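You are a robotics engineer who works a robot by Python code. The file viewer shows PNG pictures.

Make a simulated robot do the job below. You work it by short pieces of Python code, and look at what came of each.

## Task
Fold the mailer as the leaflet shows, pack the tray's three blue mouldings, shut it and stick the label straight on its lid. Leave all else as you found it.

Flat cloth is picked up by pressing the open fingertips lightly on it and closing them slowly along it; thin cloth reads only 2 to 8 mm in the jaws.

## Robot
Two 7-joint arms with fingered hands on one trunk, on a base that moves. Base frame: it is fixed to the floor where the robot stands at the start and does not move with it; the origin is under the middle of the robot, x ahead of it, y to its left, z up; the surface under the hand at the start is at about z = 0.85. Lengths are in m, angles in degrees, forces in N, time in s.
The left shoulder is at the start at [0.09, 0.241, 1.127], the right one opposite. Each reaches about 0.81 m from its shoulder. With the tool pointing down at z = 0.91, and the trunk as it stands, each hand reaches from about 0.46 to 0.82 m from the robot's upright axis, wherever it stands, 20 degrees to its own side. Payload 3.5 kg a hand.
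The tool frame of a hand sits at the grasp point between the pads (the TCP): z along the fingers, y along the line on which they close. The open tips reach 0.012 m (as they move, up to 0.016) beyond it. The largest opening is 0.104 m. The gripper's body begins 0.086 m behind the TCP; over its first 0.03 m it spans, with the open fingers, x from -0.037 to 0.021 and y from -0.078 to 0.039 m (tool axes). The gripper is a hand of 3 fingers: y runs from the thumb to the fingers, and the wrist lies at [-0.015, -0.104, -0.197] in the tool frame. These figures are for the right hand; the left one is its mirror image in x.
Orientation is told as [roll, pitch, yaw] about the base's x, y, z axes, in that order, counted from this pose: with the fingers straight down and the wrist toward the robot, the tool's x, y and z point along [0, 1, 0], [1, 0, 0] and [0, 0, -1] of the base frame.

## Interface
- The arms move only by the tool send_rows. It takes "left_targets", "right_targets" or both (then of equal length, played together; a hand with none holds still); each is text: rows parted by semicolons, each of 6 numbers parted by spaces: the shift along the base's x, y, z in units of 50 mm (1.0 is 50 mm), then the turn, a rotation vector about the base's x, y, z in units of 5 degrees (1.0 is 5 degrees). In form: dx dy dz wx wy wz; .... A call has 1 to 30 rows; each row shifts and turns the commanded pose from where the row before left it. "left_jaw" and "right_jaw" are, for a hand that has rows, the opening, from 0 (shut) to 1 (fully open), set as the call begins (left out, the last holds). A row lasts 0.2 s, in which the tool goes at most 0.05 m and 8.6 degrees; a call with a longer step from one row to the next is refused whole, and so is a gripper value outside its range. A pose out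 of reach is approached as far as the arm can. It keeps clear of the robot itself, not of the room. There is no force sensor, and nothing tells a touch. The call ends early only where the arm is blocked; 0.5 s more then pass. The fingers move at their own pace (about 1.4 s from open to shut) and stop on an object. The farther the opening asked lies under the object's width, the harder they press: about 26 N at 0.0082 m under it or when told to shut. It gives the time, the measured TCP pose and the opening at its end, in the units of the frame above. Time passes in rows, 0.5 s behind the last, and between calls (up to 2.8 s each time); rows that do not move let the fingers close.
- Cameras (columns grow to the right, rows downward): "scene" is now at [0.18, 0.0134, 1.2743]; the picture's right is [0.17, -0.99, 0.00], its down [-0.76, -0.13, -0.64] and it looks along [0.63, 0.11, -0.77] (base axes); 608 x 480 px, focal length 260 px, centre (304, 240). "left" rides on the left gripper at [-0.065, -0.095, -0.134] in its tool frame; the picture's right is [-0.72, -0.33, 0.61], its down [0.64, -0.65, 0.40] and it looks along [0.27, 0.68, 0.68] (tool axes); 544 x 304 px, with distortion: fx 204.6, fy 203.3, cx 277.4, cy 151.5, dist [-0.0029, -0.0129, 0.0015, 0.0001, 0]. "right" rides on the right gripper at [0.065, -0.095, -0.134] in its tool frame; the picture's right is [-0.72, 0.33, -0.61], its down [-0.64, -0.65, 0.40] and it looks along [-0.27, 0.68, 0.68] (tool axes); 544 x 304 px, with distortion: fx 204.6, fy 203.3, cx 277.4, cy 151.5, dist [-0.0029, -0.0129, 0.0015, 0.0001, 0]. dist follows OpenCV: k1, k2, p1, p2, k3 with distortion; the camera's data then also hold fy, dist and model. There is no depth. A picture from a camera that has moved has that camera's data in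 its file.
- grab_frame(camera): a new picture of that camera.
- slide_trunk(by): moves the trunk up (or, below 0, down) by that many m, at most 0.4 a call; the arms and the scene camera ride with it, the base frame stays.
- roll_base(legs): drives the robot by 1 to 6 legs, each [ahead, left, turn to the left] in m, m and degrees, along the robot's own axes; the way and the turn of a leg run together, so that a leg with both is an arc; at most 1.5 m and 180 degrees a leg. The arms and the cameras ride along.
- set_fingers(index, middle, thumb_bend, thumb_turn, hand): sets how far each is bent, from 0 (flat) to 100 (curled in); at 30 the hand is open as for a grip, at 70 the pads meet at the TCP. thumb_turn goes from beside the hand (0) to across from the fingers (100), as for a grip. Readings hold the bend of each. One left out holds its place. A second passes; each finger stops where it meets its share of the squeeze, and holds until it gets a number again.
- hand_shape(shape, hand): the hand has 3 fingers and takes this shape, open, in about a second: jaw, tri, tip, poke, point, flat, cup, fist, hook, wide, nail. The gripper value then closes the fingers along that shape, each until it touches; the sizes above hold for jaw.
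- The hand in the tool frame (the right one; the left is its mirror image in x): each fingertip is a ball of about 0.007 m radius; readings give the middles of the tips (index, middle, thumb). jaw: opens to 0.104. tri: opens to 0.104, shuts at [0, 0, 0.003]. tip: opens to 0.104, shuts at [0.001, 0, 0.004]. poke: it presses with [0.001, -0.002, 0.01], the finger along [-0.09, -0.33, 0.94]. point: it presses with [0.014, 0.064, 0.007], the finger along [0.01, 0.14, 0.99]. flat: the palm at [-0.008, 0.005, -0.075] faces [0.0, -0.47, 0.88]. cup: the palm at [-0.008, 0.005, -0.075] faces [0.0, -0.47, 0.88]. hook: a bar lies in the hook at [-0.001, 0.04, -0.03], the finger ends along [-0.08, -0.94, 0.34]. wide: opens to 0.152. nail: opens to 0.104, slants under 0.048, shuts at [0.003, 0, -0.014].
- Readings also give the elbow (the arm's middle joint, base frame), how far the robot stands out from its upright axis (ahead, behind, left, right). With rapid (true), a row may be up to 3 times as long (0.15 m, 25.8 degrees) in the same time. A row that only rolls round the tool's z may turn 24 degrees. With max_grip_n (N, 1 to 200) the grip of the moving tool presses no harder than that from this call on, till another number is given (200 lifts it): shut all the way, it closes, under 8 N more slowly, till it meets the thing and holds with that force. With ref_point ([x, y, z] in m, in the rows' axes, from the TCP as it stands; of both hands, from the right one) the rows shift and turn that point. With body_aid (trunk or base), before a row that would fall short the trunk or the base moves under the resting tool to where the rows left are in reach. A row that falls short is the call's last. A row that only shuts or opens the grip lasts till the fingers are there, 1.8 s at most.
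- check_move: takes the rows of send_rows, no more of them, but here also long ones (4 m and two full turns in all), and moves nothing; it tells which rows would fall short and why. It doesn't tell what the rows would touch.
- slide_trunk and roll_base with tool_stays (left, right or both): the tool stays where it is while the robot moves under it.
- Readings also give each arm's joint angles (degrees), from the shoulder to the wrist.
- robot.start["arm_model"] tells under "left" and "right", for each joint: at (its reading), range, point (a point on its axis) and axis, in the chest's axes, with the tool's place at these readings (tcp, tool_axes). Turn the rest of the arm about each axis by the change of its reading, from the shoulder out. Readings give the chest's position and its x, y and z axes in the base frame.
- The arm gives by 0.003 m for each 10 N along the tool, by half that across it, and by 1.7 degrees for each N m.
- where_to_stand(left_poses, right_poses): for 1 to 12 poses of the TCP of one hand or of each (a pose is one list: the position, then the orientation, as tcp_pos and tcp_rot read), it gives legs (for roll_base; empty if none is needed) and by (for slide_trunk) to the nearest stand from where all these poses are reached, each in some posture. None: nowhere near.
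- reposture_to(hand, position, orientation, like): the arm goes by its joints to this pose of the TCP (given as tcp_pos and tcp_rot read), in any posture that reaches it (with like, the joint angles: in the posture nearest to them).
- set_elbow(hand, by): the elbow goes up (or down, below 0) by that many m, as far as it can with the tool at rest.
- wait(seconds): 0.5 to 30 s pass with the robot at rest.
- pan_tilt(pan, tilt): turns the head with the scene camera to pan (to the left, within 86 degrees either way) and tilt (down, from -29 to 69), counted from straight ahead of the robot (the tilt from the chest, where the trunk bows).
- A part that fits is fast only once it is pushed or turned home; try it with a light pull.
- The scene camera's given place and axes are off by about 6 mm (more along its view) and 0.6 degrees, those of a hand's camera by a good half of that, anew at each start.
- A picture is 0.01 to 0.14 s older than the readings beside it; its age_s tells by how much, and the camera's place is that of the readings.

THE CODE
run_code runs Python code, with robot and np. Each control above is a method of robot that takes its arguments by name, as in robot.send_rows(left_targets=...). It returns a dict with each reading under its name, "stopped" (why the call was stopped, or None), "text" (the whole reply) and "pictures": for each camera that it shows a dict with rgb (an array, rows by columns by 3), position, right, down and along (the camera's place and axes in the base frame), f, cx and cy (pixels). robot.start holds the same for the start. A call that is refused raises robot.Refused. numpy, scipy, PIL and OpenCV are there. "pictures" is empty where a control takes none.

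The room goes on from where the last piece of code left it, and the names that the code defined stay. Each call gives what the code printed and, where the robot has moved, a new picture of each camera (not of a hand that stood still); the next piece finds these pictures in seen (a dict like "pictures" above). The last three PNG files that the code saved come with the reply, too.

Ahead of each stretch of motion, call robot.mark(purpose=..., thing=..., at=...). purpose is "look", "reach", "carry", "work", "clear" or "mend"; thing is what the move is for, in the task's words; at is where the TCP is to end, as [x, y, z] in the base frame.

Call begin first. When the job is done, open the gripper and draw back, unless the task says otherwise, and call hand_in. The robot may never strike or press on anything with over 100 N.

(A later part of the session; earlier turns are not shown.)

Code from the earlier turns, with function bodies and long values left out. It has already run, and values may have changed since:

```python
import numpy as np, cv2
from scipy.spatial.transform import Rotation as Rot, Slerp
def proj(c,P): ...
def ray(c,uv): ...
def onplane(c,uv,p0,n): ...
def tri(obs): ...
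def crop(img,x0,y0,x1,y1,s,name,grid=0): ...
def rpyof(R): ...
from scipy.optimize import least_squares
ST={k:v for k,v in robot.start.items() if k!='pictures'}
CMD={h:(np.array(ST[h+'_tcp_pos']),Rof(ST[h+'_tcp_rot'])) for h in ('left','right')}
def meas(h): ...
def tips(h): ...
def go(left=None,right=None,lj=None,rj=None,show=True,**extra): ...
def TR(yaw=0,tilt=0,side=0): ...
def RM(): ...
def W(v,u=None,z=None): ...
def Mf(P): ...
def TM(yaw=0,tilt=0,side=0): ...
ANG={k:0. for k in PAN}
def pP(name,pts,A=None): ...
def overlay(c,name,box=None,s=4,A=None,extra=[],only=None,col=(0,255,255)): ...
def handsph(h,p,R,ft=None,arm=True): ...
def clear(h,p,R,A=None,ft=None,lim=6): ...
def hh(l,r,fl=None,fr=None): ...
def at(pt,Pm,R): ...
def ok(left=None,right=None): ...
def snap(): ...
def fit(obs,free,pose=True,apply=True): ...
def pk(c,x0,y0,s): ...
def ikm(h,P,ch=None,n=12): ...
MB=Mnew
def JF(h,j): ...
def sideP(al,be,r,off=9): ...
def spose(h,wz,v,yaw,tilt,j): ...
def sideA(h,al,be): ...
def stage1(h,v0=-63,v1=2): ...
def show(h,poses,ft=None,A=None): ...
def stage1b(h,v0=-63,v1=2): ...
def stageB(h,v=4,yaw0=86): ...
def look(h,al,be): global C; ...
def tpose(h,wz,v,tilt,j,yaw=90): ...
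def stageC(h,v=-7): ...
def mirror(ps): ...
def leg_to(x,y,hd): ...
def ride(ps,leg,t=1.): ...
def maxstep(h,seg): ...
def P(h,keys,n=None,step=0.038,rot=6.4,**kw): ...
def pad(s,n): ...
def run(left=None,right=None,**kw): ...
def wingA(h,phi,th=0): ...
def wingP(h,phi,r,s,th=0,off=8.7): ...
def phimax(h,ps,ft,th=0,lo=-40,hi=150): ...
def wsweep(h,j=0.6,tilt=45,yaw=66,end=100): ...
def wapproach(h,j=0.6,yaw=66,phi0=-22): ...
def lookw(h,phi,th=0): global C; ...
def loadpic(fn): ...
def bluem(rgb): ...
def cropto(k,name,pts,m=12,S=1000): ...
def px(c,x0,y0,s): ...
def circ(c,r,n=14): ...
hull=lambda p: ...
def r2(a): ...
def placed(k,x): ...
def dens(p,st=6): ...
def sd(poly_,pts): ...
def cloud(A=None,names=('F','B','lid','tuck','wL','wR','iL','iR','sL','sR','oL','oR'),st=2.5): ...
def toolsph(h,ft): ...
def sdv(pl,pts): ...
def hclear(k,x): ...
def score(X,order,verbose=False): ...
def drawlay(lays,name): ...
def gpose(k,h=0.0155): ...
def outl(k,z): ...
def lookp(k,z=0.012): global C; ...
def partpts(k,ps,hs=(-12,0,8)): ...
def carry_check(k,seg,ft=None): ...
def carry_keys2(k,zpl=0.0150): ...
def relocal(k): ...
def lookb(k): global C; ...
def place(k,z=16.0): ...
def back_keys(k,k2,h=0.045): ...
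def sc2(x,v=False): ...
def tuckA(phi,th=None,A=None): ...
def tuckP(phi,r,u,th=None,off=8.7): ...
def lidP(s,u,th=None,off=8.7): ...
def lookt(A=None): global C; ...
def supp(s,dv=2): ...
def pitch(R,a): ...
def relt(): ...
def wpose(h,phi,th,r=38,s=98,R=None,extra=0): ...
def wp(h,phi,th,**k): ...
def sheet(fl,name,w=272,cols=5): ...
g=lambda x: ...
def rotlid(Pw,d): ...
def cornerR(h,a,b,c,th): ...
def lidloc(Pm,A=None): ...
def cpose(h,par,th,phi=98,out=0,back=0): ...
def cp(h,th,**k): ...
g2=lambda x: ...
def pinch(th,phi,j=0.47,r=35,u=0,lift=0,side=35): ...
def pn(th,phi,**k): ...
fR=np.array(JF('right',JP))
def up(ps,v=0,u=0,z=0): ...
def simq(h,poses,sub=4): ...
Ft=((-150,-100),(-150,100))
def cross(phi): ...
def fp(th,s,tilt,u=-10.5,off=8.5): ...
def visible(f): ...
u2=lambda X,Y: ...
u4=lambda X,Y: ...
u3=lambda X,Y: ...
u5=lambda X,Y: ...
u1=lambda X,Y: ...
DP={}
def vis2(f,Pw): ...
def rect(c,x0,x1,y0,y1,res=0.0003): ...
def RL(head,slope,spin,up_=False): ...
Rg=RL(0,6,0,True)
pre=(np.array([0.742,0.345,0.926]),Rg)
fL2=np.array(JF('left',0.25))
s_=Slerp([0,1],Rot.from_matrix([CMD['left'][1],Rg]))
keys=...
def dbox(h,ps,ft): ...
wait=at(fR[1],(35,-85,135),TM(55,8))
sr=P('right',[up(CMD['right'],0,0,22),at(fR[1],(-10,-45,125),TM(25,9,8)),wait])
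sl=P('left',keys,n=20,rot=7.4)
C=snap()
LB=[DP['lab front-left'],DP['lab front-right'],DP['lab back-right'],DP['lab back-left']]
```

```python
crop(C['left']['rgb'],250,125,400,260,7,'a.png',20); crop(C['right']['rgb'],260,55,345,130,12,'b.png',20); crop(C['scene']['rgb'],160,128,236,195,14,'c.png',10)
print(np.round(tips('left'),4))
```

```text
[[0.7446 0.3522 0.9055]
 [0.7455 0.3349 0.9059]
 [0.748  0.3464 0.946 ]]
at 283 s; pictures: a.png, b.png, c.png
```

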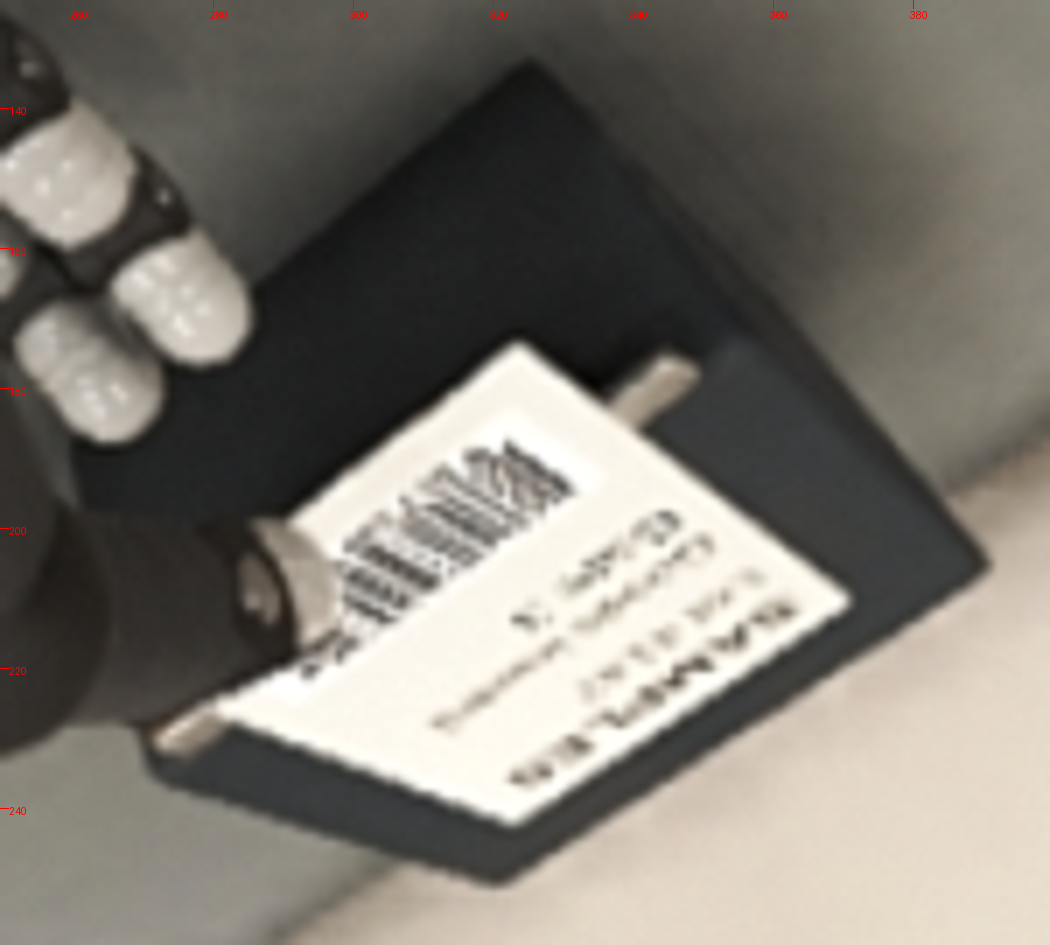

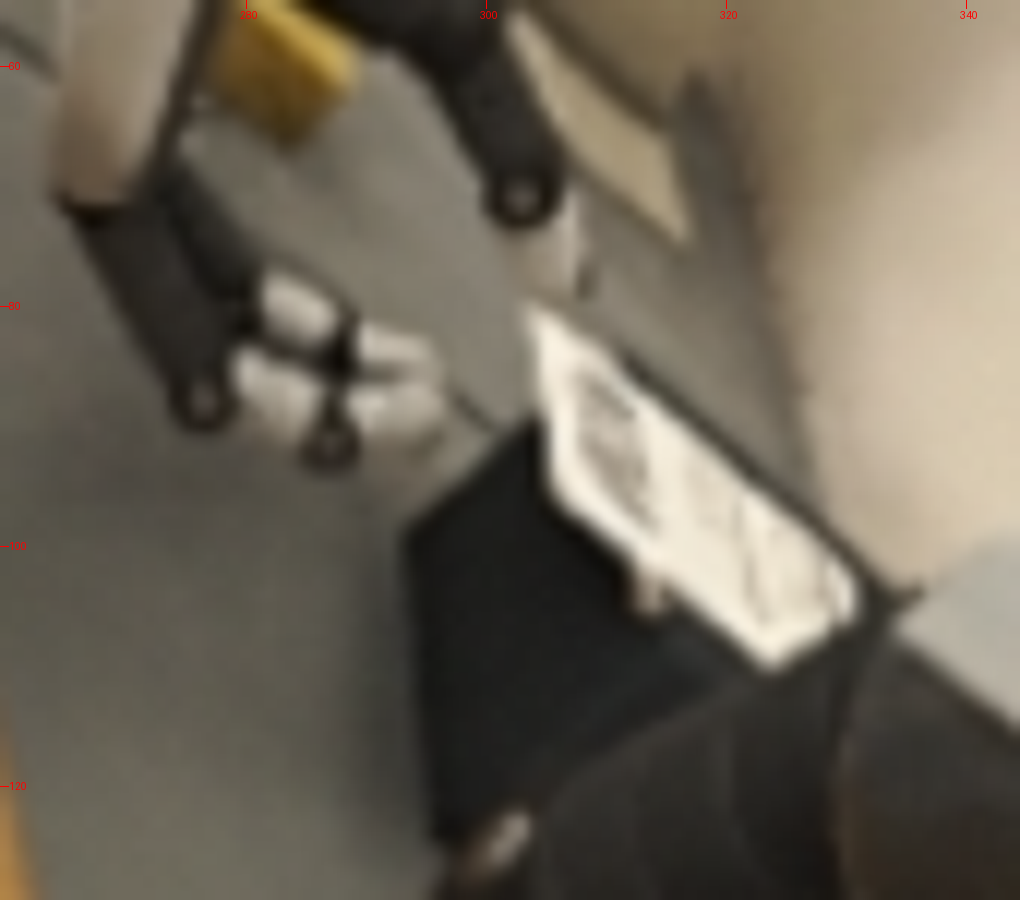

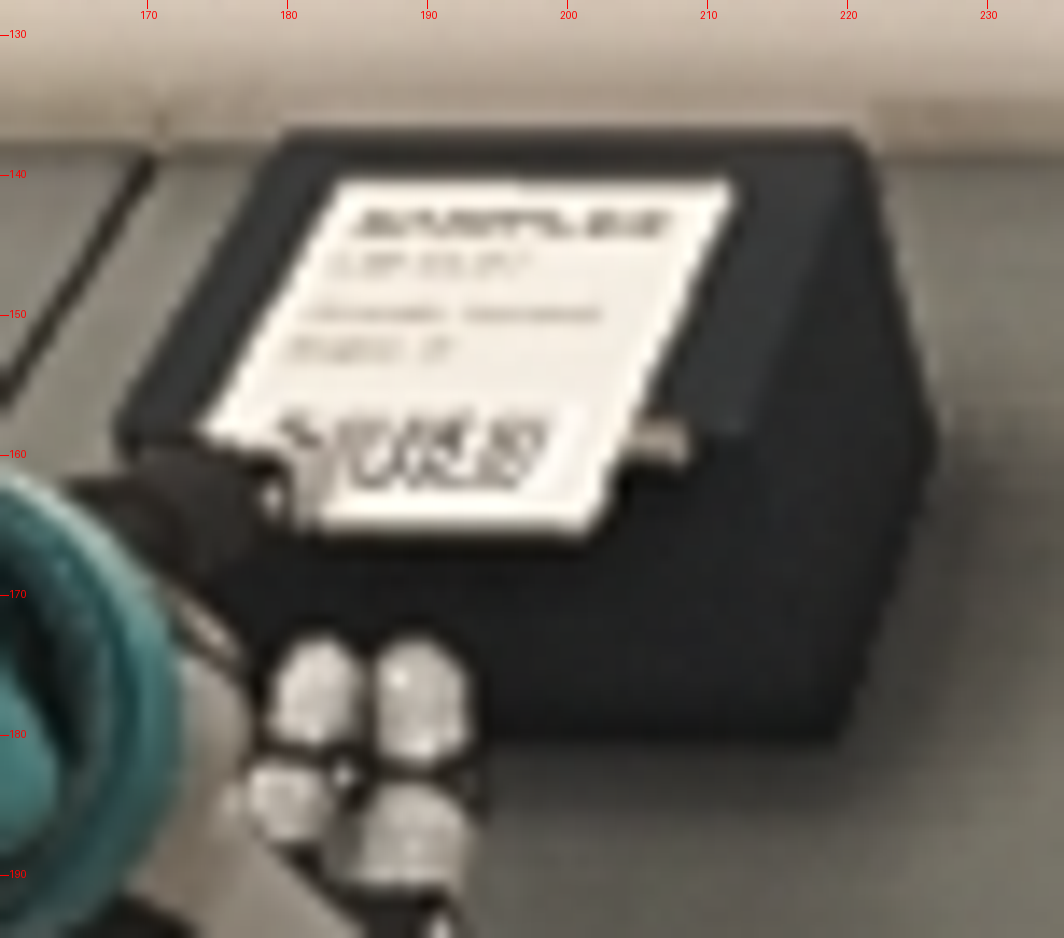

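```python
L_=lambda X,Y:(C['left'],np.array((250+X/7-.5,125+Y/7-.5))); R_=lambda X,Y:(C['right'],np.array((260+X/12-.5,55+Y/12-.5))); S_=lambda X,Y:(C['scene'],np.array((160+X/14-.5,128+Y/14-.5)))
lab=[((0,1),L_(519,340)),((1,1),L_(856,601)),((1,-1),L_(513,828)),((0,1),R_(524,298)),((0,-1),R_(552,490)),((0,-1),S_(590,533)),((1,-1),S_(738,184)),((1,1),S_(337,183))]
dis=[((0,1,0),L_(530,58)),((0,1,1),L_(735,335)),((1,1,1),L_(993,567)),((1,-1,1),L_(500,888)),((0,-1,1),L_(148,775)),((0,1,0),R_(405,540)),((0,-1,0),S_(845,745)),((0,-1,1),S_(748,430)),((1,-1,1),S_(862,135)),((1,1,1),S_(283,130)),((0,1,1),S_(113,428))]
def rs(x):
    x0,y0,z0,yaw,Ln,Wd,dx,dL,dW,dz=x; Rz=Rot.from_euler('z',yaw,degrees=True).as_matrix(); r=[]
    for (a,b),(c,uv) in lab: r+=list(proj(c,np.array([x0,y0,z0])+Rz@[a*Ln,b*Wd/2,0])-uv)
    for (a,b,t),(c,uv) in dis:
        q=np.array([x0,y0,0])+Rz@[dx+a*dL,b*dW/2,0]; q[2]=dz if t else 0.8503; r+=list(proj(c,q)-uv)
    return np.array(r)
s_=least_squares(rs,[0.77,0.345,0.921,0,0.115,0.076,0.037,0.118,0.12,0.918],loss='soft_l1'); print(np.round(s_.x,4),np.round(s_.fun,1))
for c in ('left','right','scene'): print(c,np.round(proj(C[c],tips('left')),1).tolist())
print('obs', L_(203,315)[1],L_(108,392)[1],'|',R_(405,365)[1],R_(408,425)[1],R_(555,255)[1],'|',S_(318,685)[1],S_(420,690)[1])
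```

```text
[0.7634 0.3413 0.9267 0.6884 0.1153 0.0772 0.0357 0.1079 0.1169 0.9227] [-0.   0.2  0.3  0.2  0.1  0.2 -0.4 -0.3  0.   0.3  0.2  0.  -0.2  0.8  0.5  0.9 -0.6 -0.6  2.3  0.3 -0.   0.2  0.2 -0.3  0.8  0.2 -1.1  0.1  0.3  1.   0.5
  0.7  0.5  0.4  0.7  0.8  0.4  0.8]
left [[280.8, 167.5], [268.4, 179.2], [291.9, 207.3]]
right [[292.9, 85.9], [293.6, 89.6], [305.3, 77.1]]
scene [[182.6, 177.3], [189.6, 176.9], [179.5, 162.4]]
obs [278.5 169.5] [264.9286 180.5   ] | [293.25    84.9167] [293.5     89.9167] [305.75  75.75] | [182.2143 176.4286] [189.5    176.7857]
at 283 s; pictures: none, as the robot has not moved
```

```python
Rg=RL(0.7,3,0,True); gp=(np.array([0.7722,0.3405,0.9260]),Rg)
sl=P('left',[(np.array([0.755,0.3415,0.926]),Rg),gp],n=4)
robot.mark(purpose='reach',thing='label',at=[float(x) for x in gp[0]])
r=run(sl,None)
r=go([gp],None,lj=0.0,max_grip_n=12)
C=snap(); print(np.round(tips('left'),4),ST['left_fingertips'])
crop(C['left']['rgb'],220,110,420,270,5,'a.png',20); crop(C['right']['rgb'],260,55,345,130,12,'b.png',20); crop(C['scene']['rgb'],160,128,236,195,14,'c.png',10)
```

```text
left t 284.3 pos [0.7732 0.3404 0.9249] rpy [0.7, 87.0, -178.9] err mm [ 1.  -0.1 -1.1] deg [-0.  -0.  -0.3] gap 0.0244 bend [60.0, 60.0, 61.0, 100.0] q [90.7, 41.3, -98.6, 79.0, 39.9, -41.9, -114.7]
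left t 285.8 pos [0.7729 0.3406 0.9251] rpy [0.7, 87.0, -178.9] err mm [ 0.7  0.1 -0.9] deg [-0.  -0.  -0.3] gap 0.0 bend [71.0, 70.0, 71.0, 100.0] q [90.8, 41.4, -98.6, 79.0, 39.9, -41.9, -114.7]
[[0.7772 0.3463 0.9211]
 [0.7763 0.3292 0.9201]
 [0.7763 0.3401 0.9315]] [[-0.0057, 0.0038, 0.0045], [0.0114, 0.0048, 0.0036], [0.0005, -0.0066, 0.0031]]
at 286 s; pictures: scene, left, a.png, b.png, c.png
```

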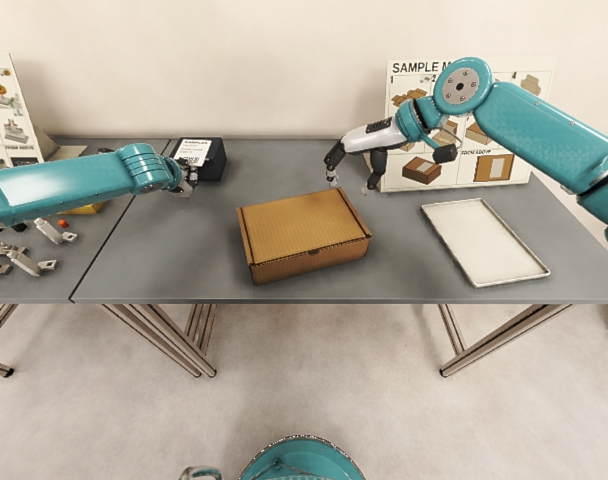

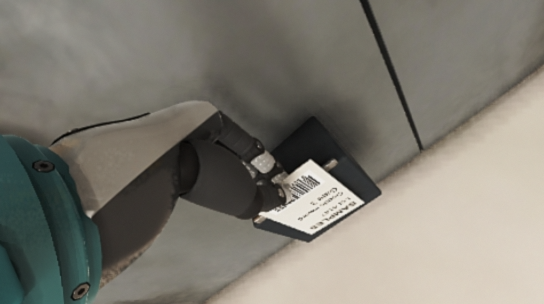

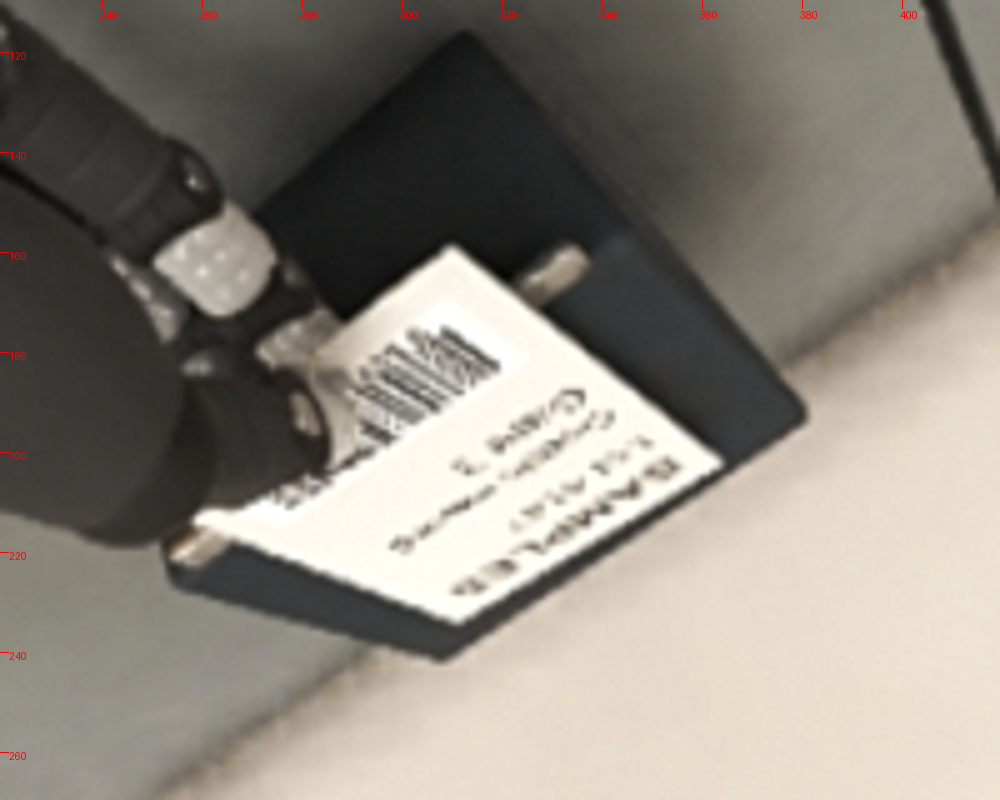

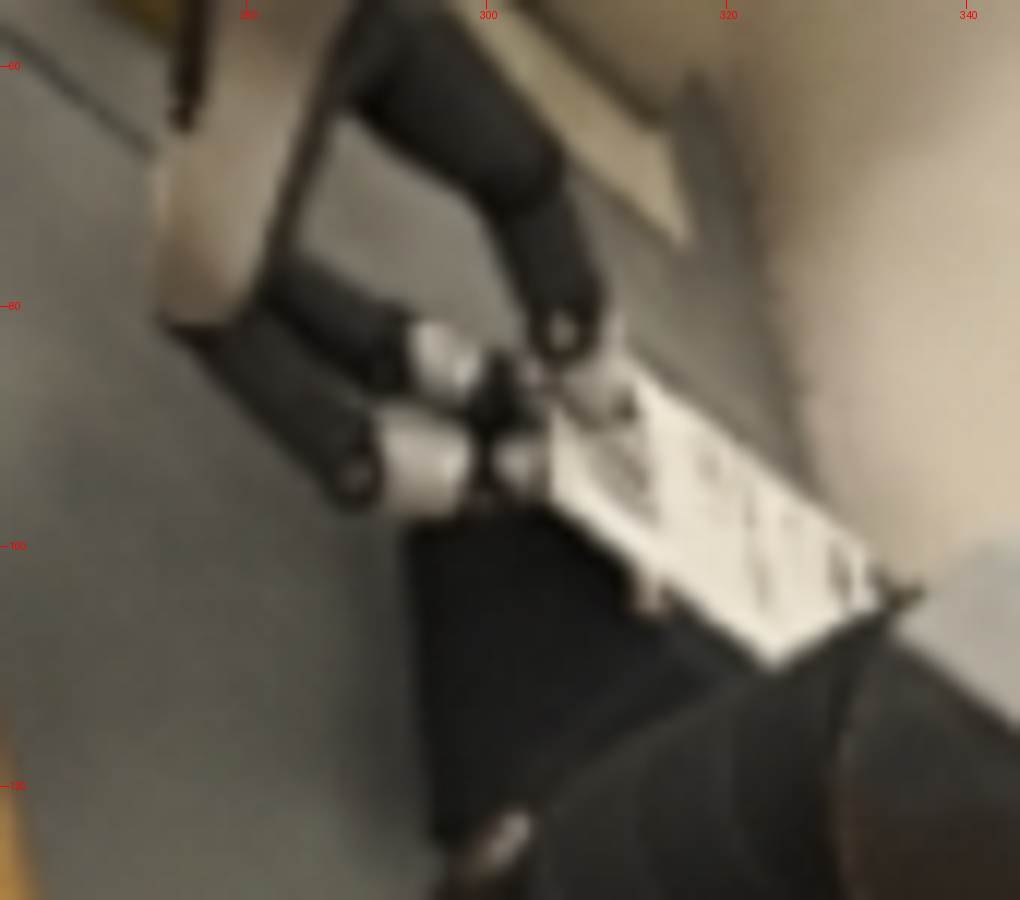

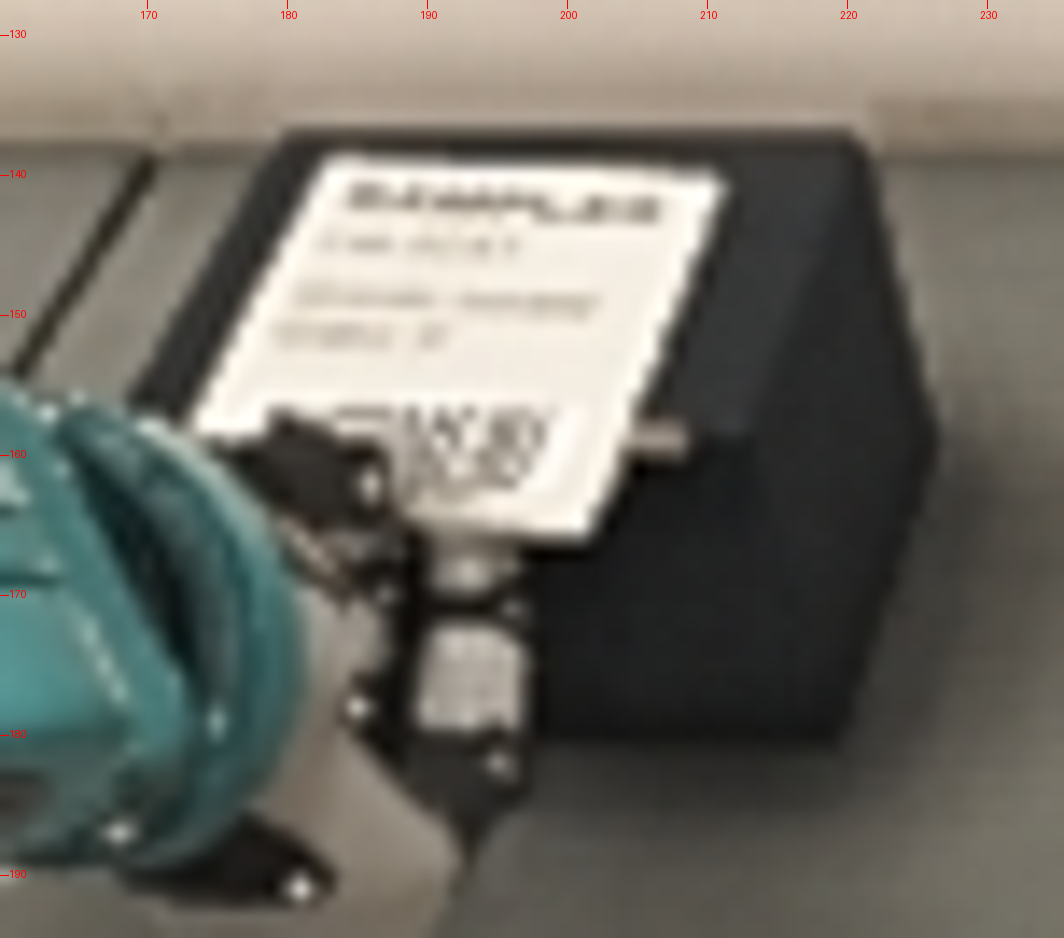

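```python
p=gp[0]
sl=[(p+np.array(d),Rg) for d in ((-0.002,0,0.004),(-0.007,0,0.011),(-0.016,-0.002,0.021),(-0.028,-0.006,0.032),(-0.04,-0.012,0.04))]
robot.mark(purpose='carry',thing='label',at=[float(x) for x in sl[-1][0]])
r=run(sl,None)
C=snap(); print(np.round(tips('left'),4),ST['left_fingertips'])
crop(C['left']['rgb'],220,110,420,270,5,'a.png',20); crop(C['right']['rgb'],270,35,355,110,12,'b.png',20); crop(C['scene']['rgb'],150,123,226,190,14,'c.png',10)
```

```text
left t 287.3 pos [0.7339 0.3291 0.9662] rpy [1.2, 87.0, -178.1] err mm [1.7 0.6 0.2] deg [-0.1 -0.   0. ] gap 0.0 bend [71.0, 71.0, 71.0, 100.0] q [94.4, 47.4, -97.2, 94.3, 39.0, -51.4, -111.0]
[[0.7381 0.3348 0.9622]
 [0.7375 0.317  0.9608]
 [0.7355 0.3286 0.9718]] [[-0.0057, 0.0038, 0.0045], [0.0121, 0.0052, 0.0037], [0.0005, -0.0057, 0.0013]]
at 287 s; pictures: scene, left, a.png, b.png, c.png
```

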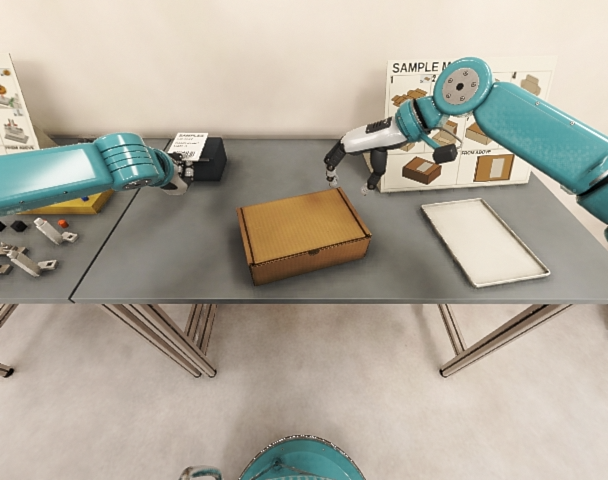

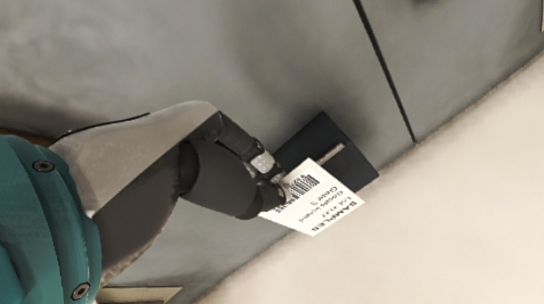

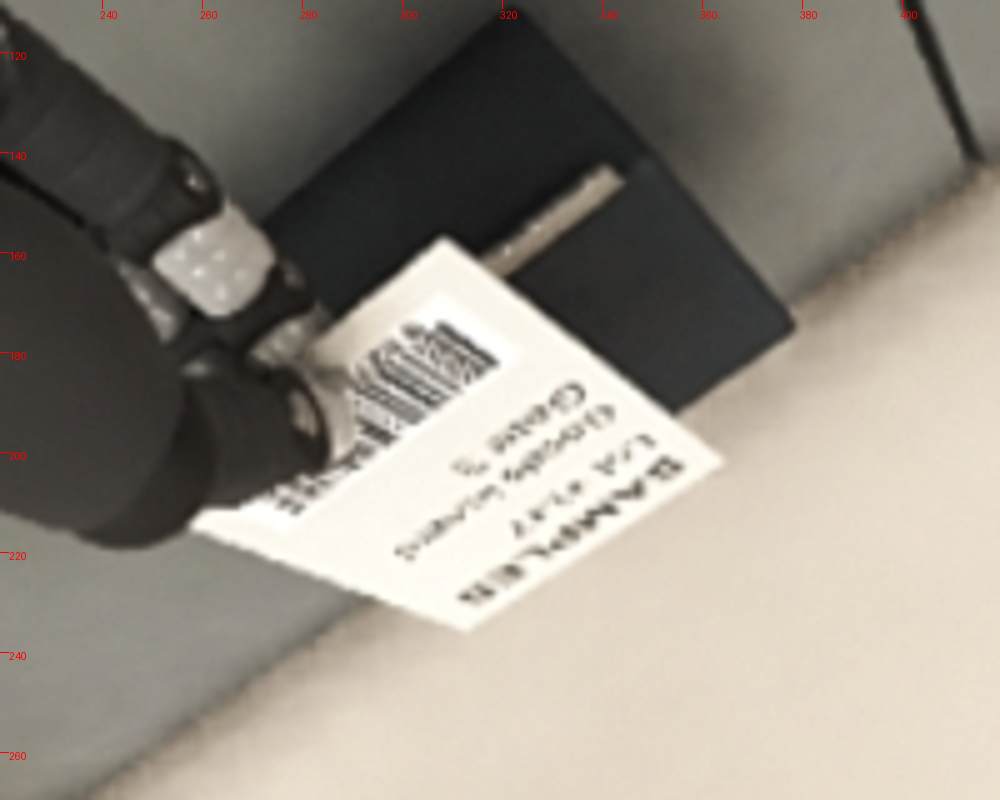

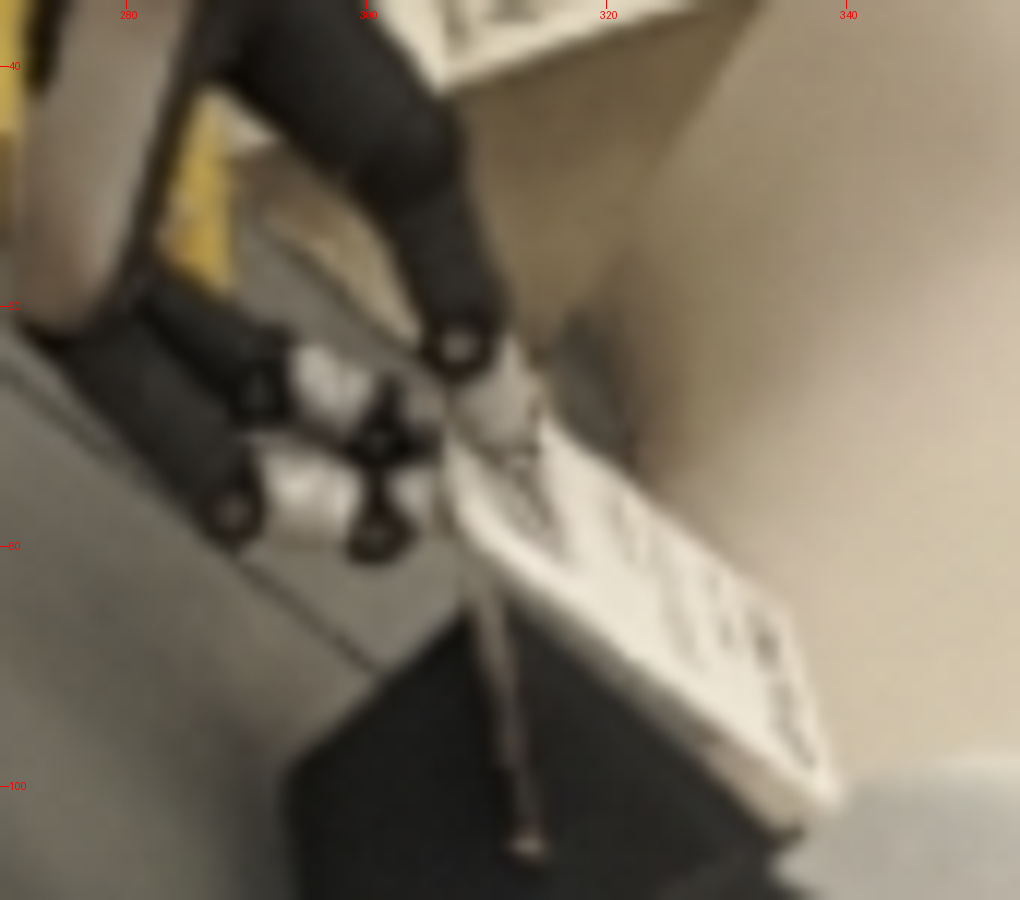

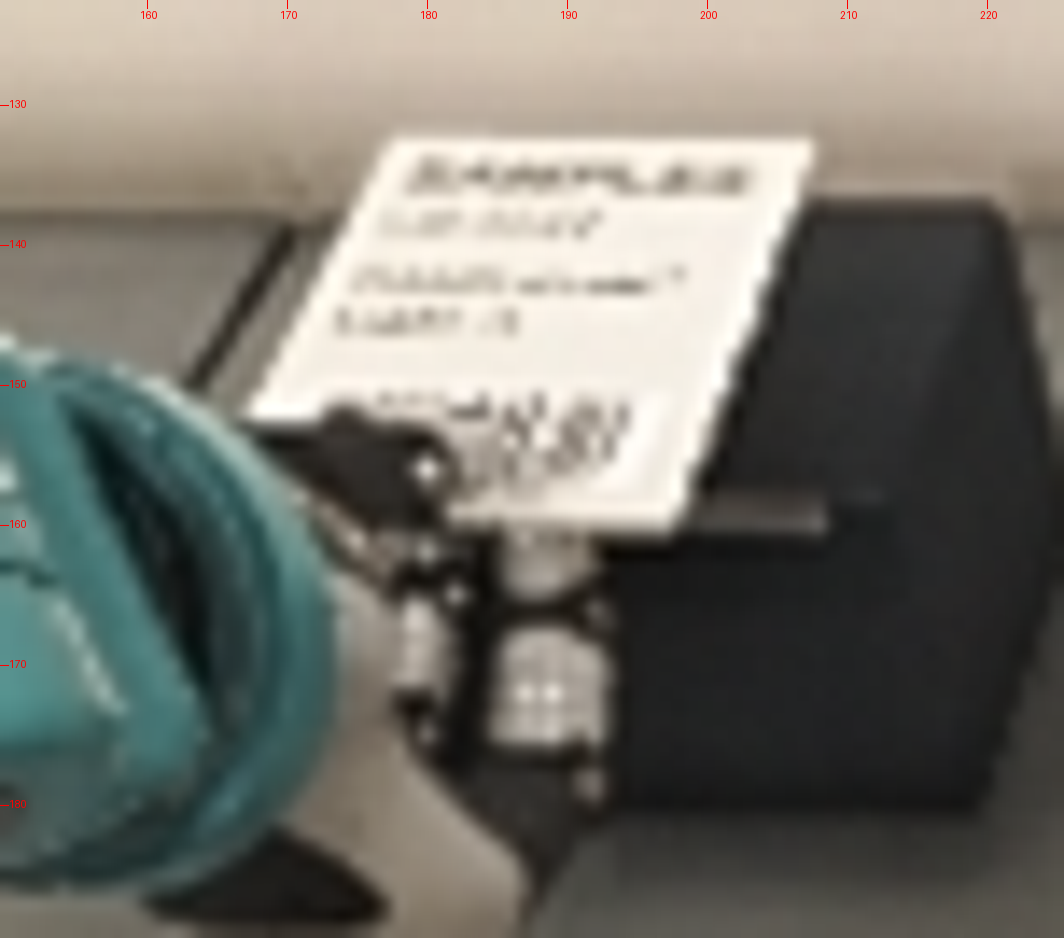

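```python
L_=lambda X,Y:(C['left'],np.array((220+X/5-.5,110+Y/5-.5))); R_=lambda X,Y:(C['right'],np.array((270+X/12-.5,35+Y/12-.5))); S_=lambda X,Y:(C['scene'],np.array((150+X/14-.5,123+Y/14-.5)))
LN,LW=0.1153,0.0772
def labpt(T,a,b): return T[0]+T[1]@np.array([a*LN,b*LW/2,0])
def fitlab(pts,lines,T0):
    def mk(x): return (T0[0]+x[:3]/1000,Rot.from_rotvec(x[3:],degrees=True).as_matrix()@T0[1])
    def rs(x):
        T=mk(x); r=[]
        for (a,b),(c,uv) in pts: r+=list(proj(c,labpt(T,a,b))-uv)
        for (q0,q1),(c,uv) in lines:
            n=np.cross(labpt(T,*q0)-c['position'],labpt(T,*q1)-c['position']); r.append(c['f']*(n@ray(c,uv))/np.linalg.norm(n))
        return np.array(r)
    s=least_squares(rs,np.zeros(6),loss='soft_l1'); print('res',np.round(s.fun,1)); return mk(s.x)
TL=fitlab([((0,1),L_(443,234)),((1,1),L_(729,461)),((1,-1),L_(467,633)),((1,-1),R_(846,812)),((1,1),R_(790,607)),((0,-1),R_(462,530)),((0,-1),S_(675,534)),((1,-1),S_(817,138)),((1,1),S_(392,138))],
 [(((0,-1),(1,-1)),L_(195,527)),(((0,-1),(0,1)),L_(330,330))],(np.array([0.725,0.33,0.967]),np.eye(3)))
print(np.round(TL[0],4),np.round(Rot.from_matrix(TL[1]).as_euler('xyz',degrees=True),1))
p,R=meas('left'); LT=(R.T@(TL[0]-p),R.T@TL[1]); print('in tool',np.round(LT[0]*1000,1),np.round(LT[1],3))
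for nm,uv,xo in (('PIP',(235,512),0.019),('DIP',(380,533),0.018),('MCP',(45,345),0.019),('thumbIP',(458,345),0.009),('iPIP',(258,392),0.002),('iDIP',(380,440),0.001)):
    q=onplane(C['right'],R_(*uv)[1],p+R[:,0]*xo,R[:,0]); print(nm,np.round(R.T@(q-p)*1000))
crop(g(C['right']['rgb']),100,25,300,265,4,'a.png',20); crop(g(C['scene']['rgb']),228,180,380,292,8,'b.png',20)
```

```text
res [ 0.4  0.1  0.8  0.2  0.2  0.3  0.2  1.4 -0.9  0.7 -1.  -0.4  0.4  0.1  0.2  0.6 -0.3  0.3 -0.7  0.4]
[0.7249 0.3289 0.9656] [ 1.2 -3.   1.7]
in tool [ 0.1  1.  -8.9] [[-0.018 -1.     0.023]
 [-0.105 -0.021 -0.994]
 [ 0.994 -0.02  -0.105]]
PIP [ 19.  35. -30.]
DIP [18. 19. -6.]
MCP [ 19.  36. -80.]
thumbIP [  9. -14. -20.]
iPIP [  2.  20. -38.]
iDIP [  1.  11. -13.]
at 287 s; pictures: a.png, b.png
```

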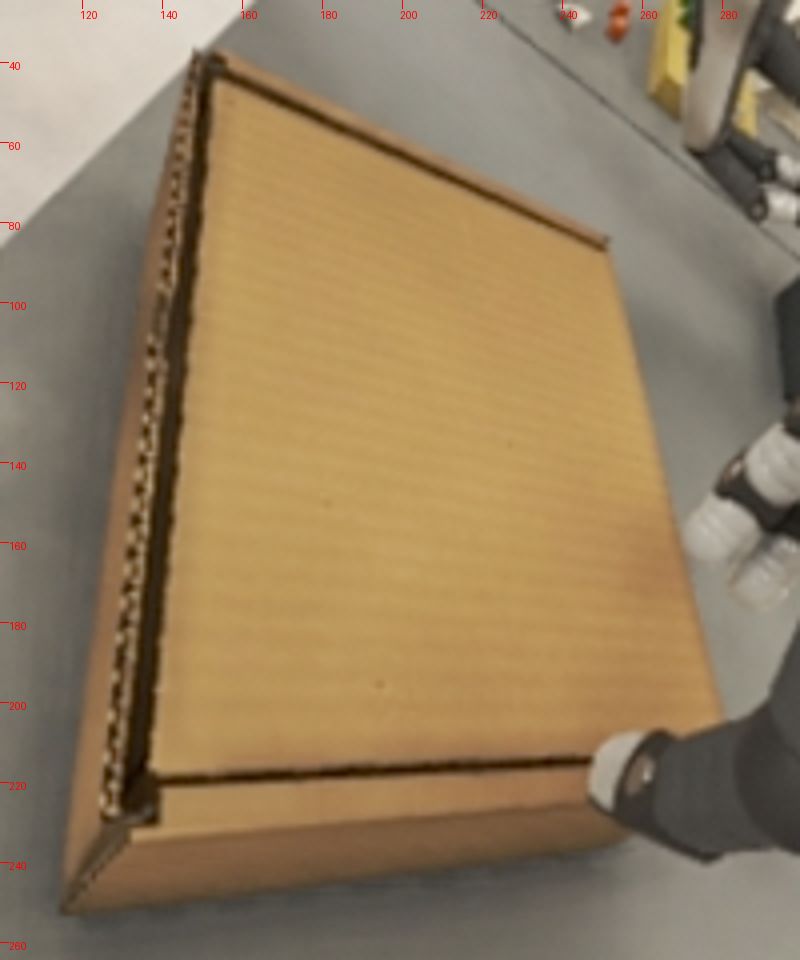

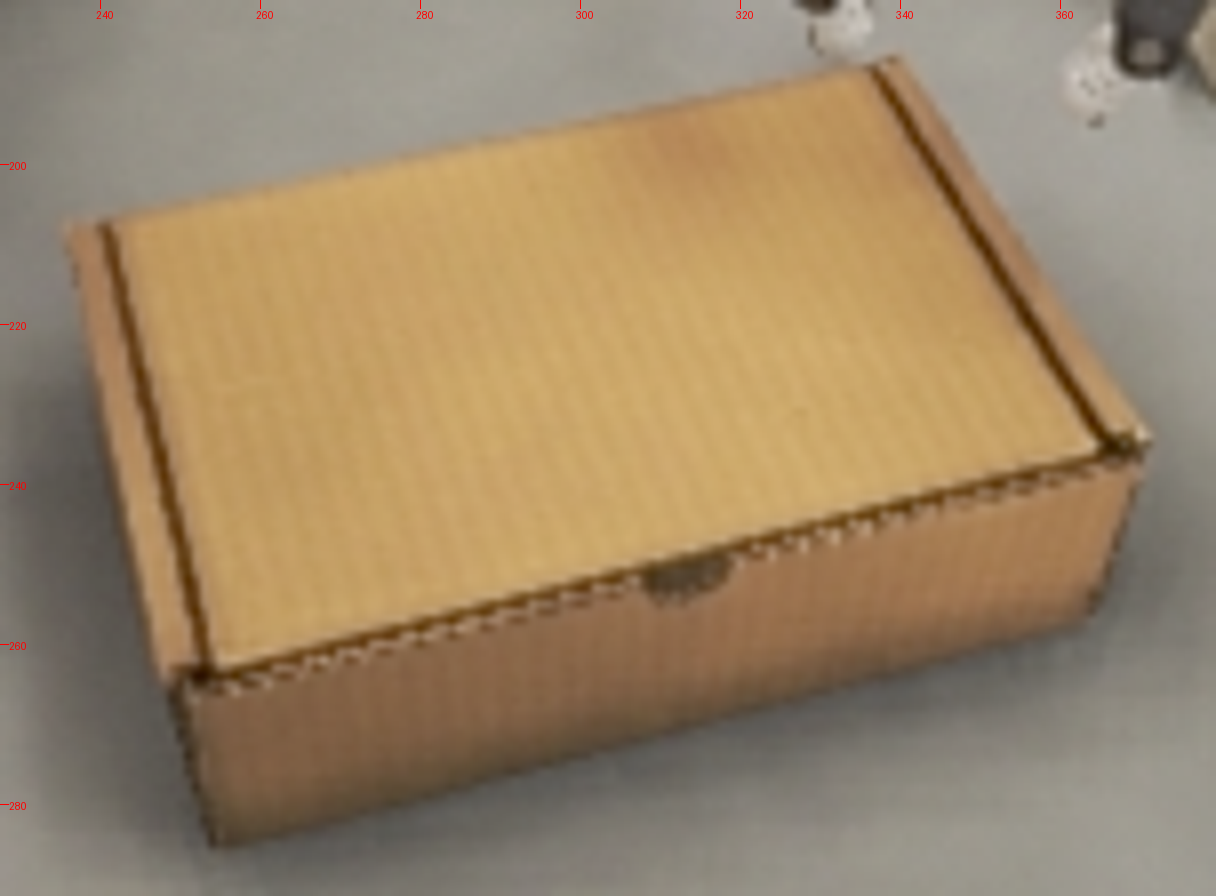

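```python
ra=pk(C['right'],100,25,4); s=pk(C['scene'],228,180,8)
obs=[s('lid',(151,107,0),115,222),s('lid',(151,-107,0),868,68),s('lid',(302,107,0),213,672),s('lid',(302,-107,0),1100,448),
 s('base',(78,119,74),62,222),s('base',(78,-119,74),898,55),s('base',(-78,119,74),160,683),s('base',(-78,-119,74),1153,435),s('base',(-78,116,0),213,848),s('base',(-78,-116,0),1092,617),
 ra('lid',(302,107,0),216,82),ra('lid',(302,-107,0),156,772),ra('lid',(151,107,0),607,252),ra('base',(-78,-119,74),132,842),ra('base',(-78,-119,0),62,912),ra('base',(78,119,74),608,238),
 ra('F',Ft,190,90),ra('F',Ft,110,780),s('F',Ft,300,676),s('F',Ft,1050,482),ra('lid',((151,-100,0),(151,100,0)),720,700)]
fit(obs,['lid','B','F']); print(MB)
for nm,a,b in (('FL',(213,672),(216,82)),('FR',(1100,448),(156,772)),('BL',(115,222),(607,252)),('oFR',(1153,435),(132,842))):
    o1=s('x',0,*a); o2=ra('x',0,*b); q,res=tri([(o1[0],o1[3]),(o2[0],o2[3])]); print(nm,np.round(Mf(q),1),[x.tolist() for x in res])
print(np.round(pP('lid',[(151,0,0),(301,0,0)]),1))
```

```text
shift [-3.6 -0.2] dyaw 0.83 {'lid': np.float64(89.8), 'B': np.float64(91.7), 'F': np.float64(85.3)} res [-0.6 -0.9 -0.8 -0.8  0.9 -0.2 -0.6  0.5  0.4  0.3 -0.4  0.   0.9  0.6 -1.1  1.   1.7  0.9 -1.6  1.2 -0.2 -0.9 -0.8  0.1  1.5  0.4  1.3 -0.8 -0.6  2.   0.6
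  0.9  0.2 -0.  -0.4  0.2 -1.3]
{'o': array([0.5773, 0.0562, 0.8503]), 'yaw': np.float64(17.921203584260773)}
FL [-75.2 108.5  71.1] [[0.1, 0.2], [0.3, -0.1]]
FR [ -76.4 -107.7   74.7] [[-0.1, -0.1], [-0.5, 0.3]]
BL [ 71.6 106.3  76.8] [[0.0, 0.0], [0.1, -0.0]]
oFR [ -79.3 -120.2   77.7] [[0.1, 0.1], [0.4, -0.2]]
[[ 74.7   0.   77. ]
 [-75.2   0.   73. ]]
at 287 s; pictures: none, as the robot has not moved
```

```python
def labpose(gap,slope=18,v=57.0,u=-19,dyaw=0):
    Rl=RM()@Rot.from_euler('ZY',[dyaw,slope],degrees=True).as_matrix()
    far=W(v,u,76.6+gap); return (far-Rl@[LN,0,0],Rl)
def hand_for(T):
    R=T[1]@LT[1].T; return (T[0]-R@LT[0],R)
def labnow(ps=None):
    p,R=ps or meas('left'); return (p+R@LT[0],R@LT[1])
def labc(T): return np.array([labpt(T,a,b) for a,b in ((0,1),(1,1),(1,-1),(0,-1))])
tgt=hand_for(labpose(14)); s_=Slerp([0,1],Rot.from_matrix([CMD['left'][1],tgt[1]]))
keys=[(np.array([0.66,0.25,0.995]),s_(0.3).as_matrix()),(np.array([0.565,0.09,1.0]),s_(0.8).as_matrix()),up(tgt,0,4,8),tgt]
sl=P('left',keys,step=0.036)
f0=np.array(ST['left_fingertips'])
for ps in sl: print(np.round(ps[0],3),np.round(Mf(labc(labnow(ps)))[1:3]).tolist(),clear('left',*ps,None,f0,25),hh(ps,CMD['right'],f0,fR))
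simq('left',sl); print(ok(sl+[hand_for(labpose(-3))],None))
```

```text
[0.718 0.315 0.973] [[326.0, 212.0, 127.0], [305.0, 138.0, 126.0]] {} (253, 'wrist', 'index')
[0.699 0.295 0.983] [[301.0, 202.0, 133.0], [283.0, 127.0, 132.0]] {} (236, 'wrist', 'index')
[0.676 0.27  0.992] [[272.0, 188.0, 138.0], [256.0, 113.0, 138.0]] {} (216, 'wrist', 'index')
[0.653 0.24  0.996] [[240.0, 170.0, 138.0], [226.0, 94.0, 138.0]] {} (193, 'wrist', 'index')
[0.629 0.205 0.997] [[205.0, 148.0, 135.0], [193.0, 72.0, 135.0]] {} (169, 'palm', 'index')
[0.606 0.168 0.999] [[170.0, 123.0, 132.0], [161.0, 46.0, 132.0]] {} (140, 'middle', 'index')
[0.585 0.13  1.   ] [[137.0, 97.0, 128.0], [130.0, 20.0, 129.0]] {} (108, 'middletip', 'index')
[0.567 0.095 1.   ] [[108.0, 72.0, 125.0], [103.0, -5.0, 125.0]] {} (84, 'middletip', 'index')
[0.551 0.062 0.996] [[81.0, 48.0, 117.0], [78.0, -29.0, 118.0]] {} (71, 'middletip', 'index')
[0.541 0.036 0.987] [[61.0, 29.0, 105.0], [61.0, -48.0, 105.0]] {} (70, 'middletip', 'indextip')
[0.541 0.024 0.974] [[57.0, 20.0, 91.0], [57.0, -58.0, 91.0]] {} (68, 'middletip', 'indextip')
[  95   47  -97   99   39  -57 -108] 0.0001 [0.34 0.49 1.14]
[  97   46  -96  103   41  -63 -105] 0.0001 [0.34 0.49 1.14]
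[  98   44  -95  108   43  -70 -101] 0.0002 [0.35 0.48 1.15]
[ 99  40 -94 111  45 -77 -96] 0.0002 [0.36 0.46 1.15]
[100  34 -93 113  48 -84 -90] 0.0 [0.38 0.44 1.16]
[100  27 -92 112  52 -90 -84] 0.0 [0.39 0.4  1.16]
[100  20 -91 110  55 -95 -79] 0.0002 [0.41 0.37 1.16]
[100  13 -89 107  58 -99 -75] 0.0002 [0.41 0.33 1.16]
[  99    6  -88  102   60 -101  -71] 0.0001 [0.42 0.29 1.16]
[  98    1  -88   98   61 -102  -69] 0.0001 [0.41 0.27 1.15]
[  97   -2  -89   94   60 -101  -69] 0.0 [0.41 0.25 1.15]
True
at 287 s; pictures: scene
```

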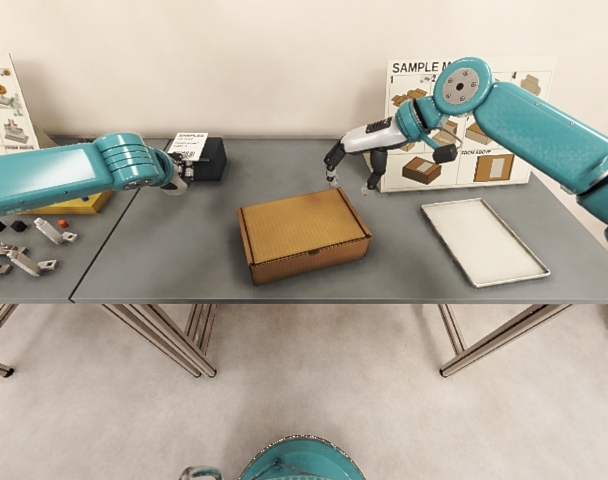

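```python
sl=P('left',keys,n=13)
robot.mark(purpose='carry',thing='label',at=[float(x) for x in tgt[0]])
r=run(sl,None)
def lookl():
    global C
    C=snap(); ex=list(labc(labnow()))+list(tips('left'))+list(tips('right'))
    print('L',np.round(Mf(tips('left'))).tolist(),'R',np.round(Mf(tips('right'))).tolist(),ST['left_fingertips'])
    overlay(C['left'],'a.png',box=(190,50,490,290),s=4,only=['lid'],extra=ex)
    overlay(C['right'],'b.png',box=(80,20,380,270),s=4,only=['lid'],extra=ex)
    overlay(C['scene'],'c.png',box=(220,150,400,300),s=6,only=['lid'],extra=ex)
lookl()
```

```text
left t 290.3 pos [0.541  0.0245 0.9731] rpy [4.2, 65.7, -158.8] err mm [-0.2  0.  -0.7] deg [-0.2  0.2  0. ] gap 0.0 bend [71.0, 71.0, 70.0, 100.0] q [97.3, -1.5, -89.5, 94.7, 60.5, -100.2, -68.9]
L [[-42.0, -13.0, 117.0], [-44.0, -30.0, 117.0], [-41.0, -19.0, 127.0]] R [[22.0, -75.0, 134.0], [35.0, -85.0, 135.0], [-10.0, -128.0, 126.0]] [[-0.0057, 0.0038, 0.0045], [0.0111, 0.0051, 0.0027], [0.0005, -0.0057, 0.0013]]
at 290 s; pictures: scene, left, a.png, b.png, c.png
```

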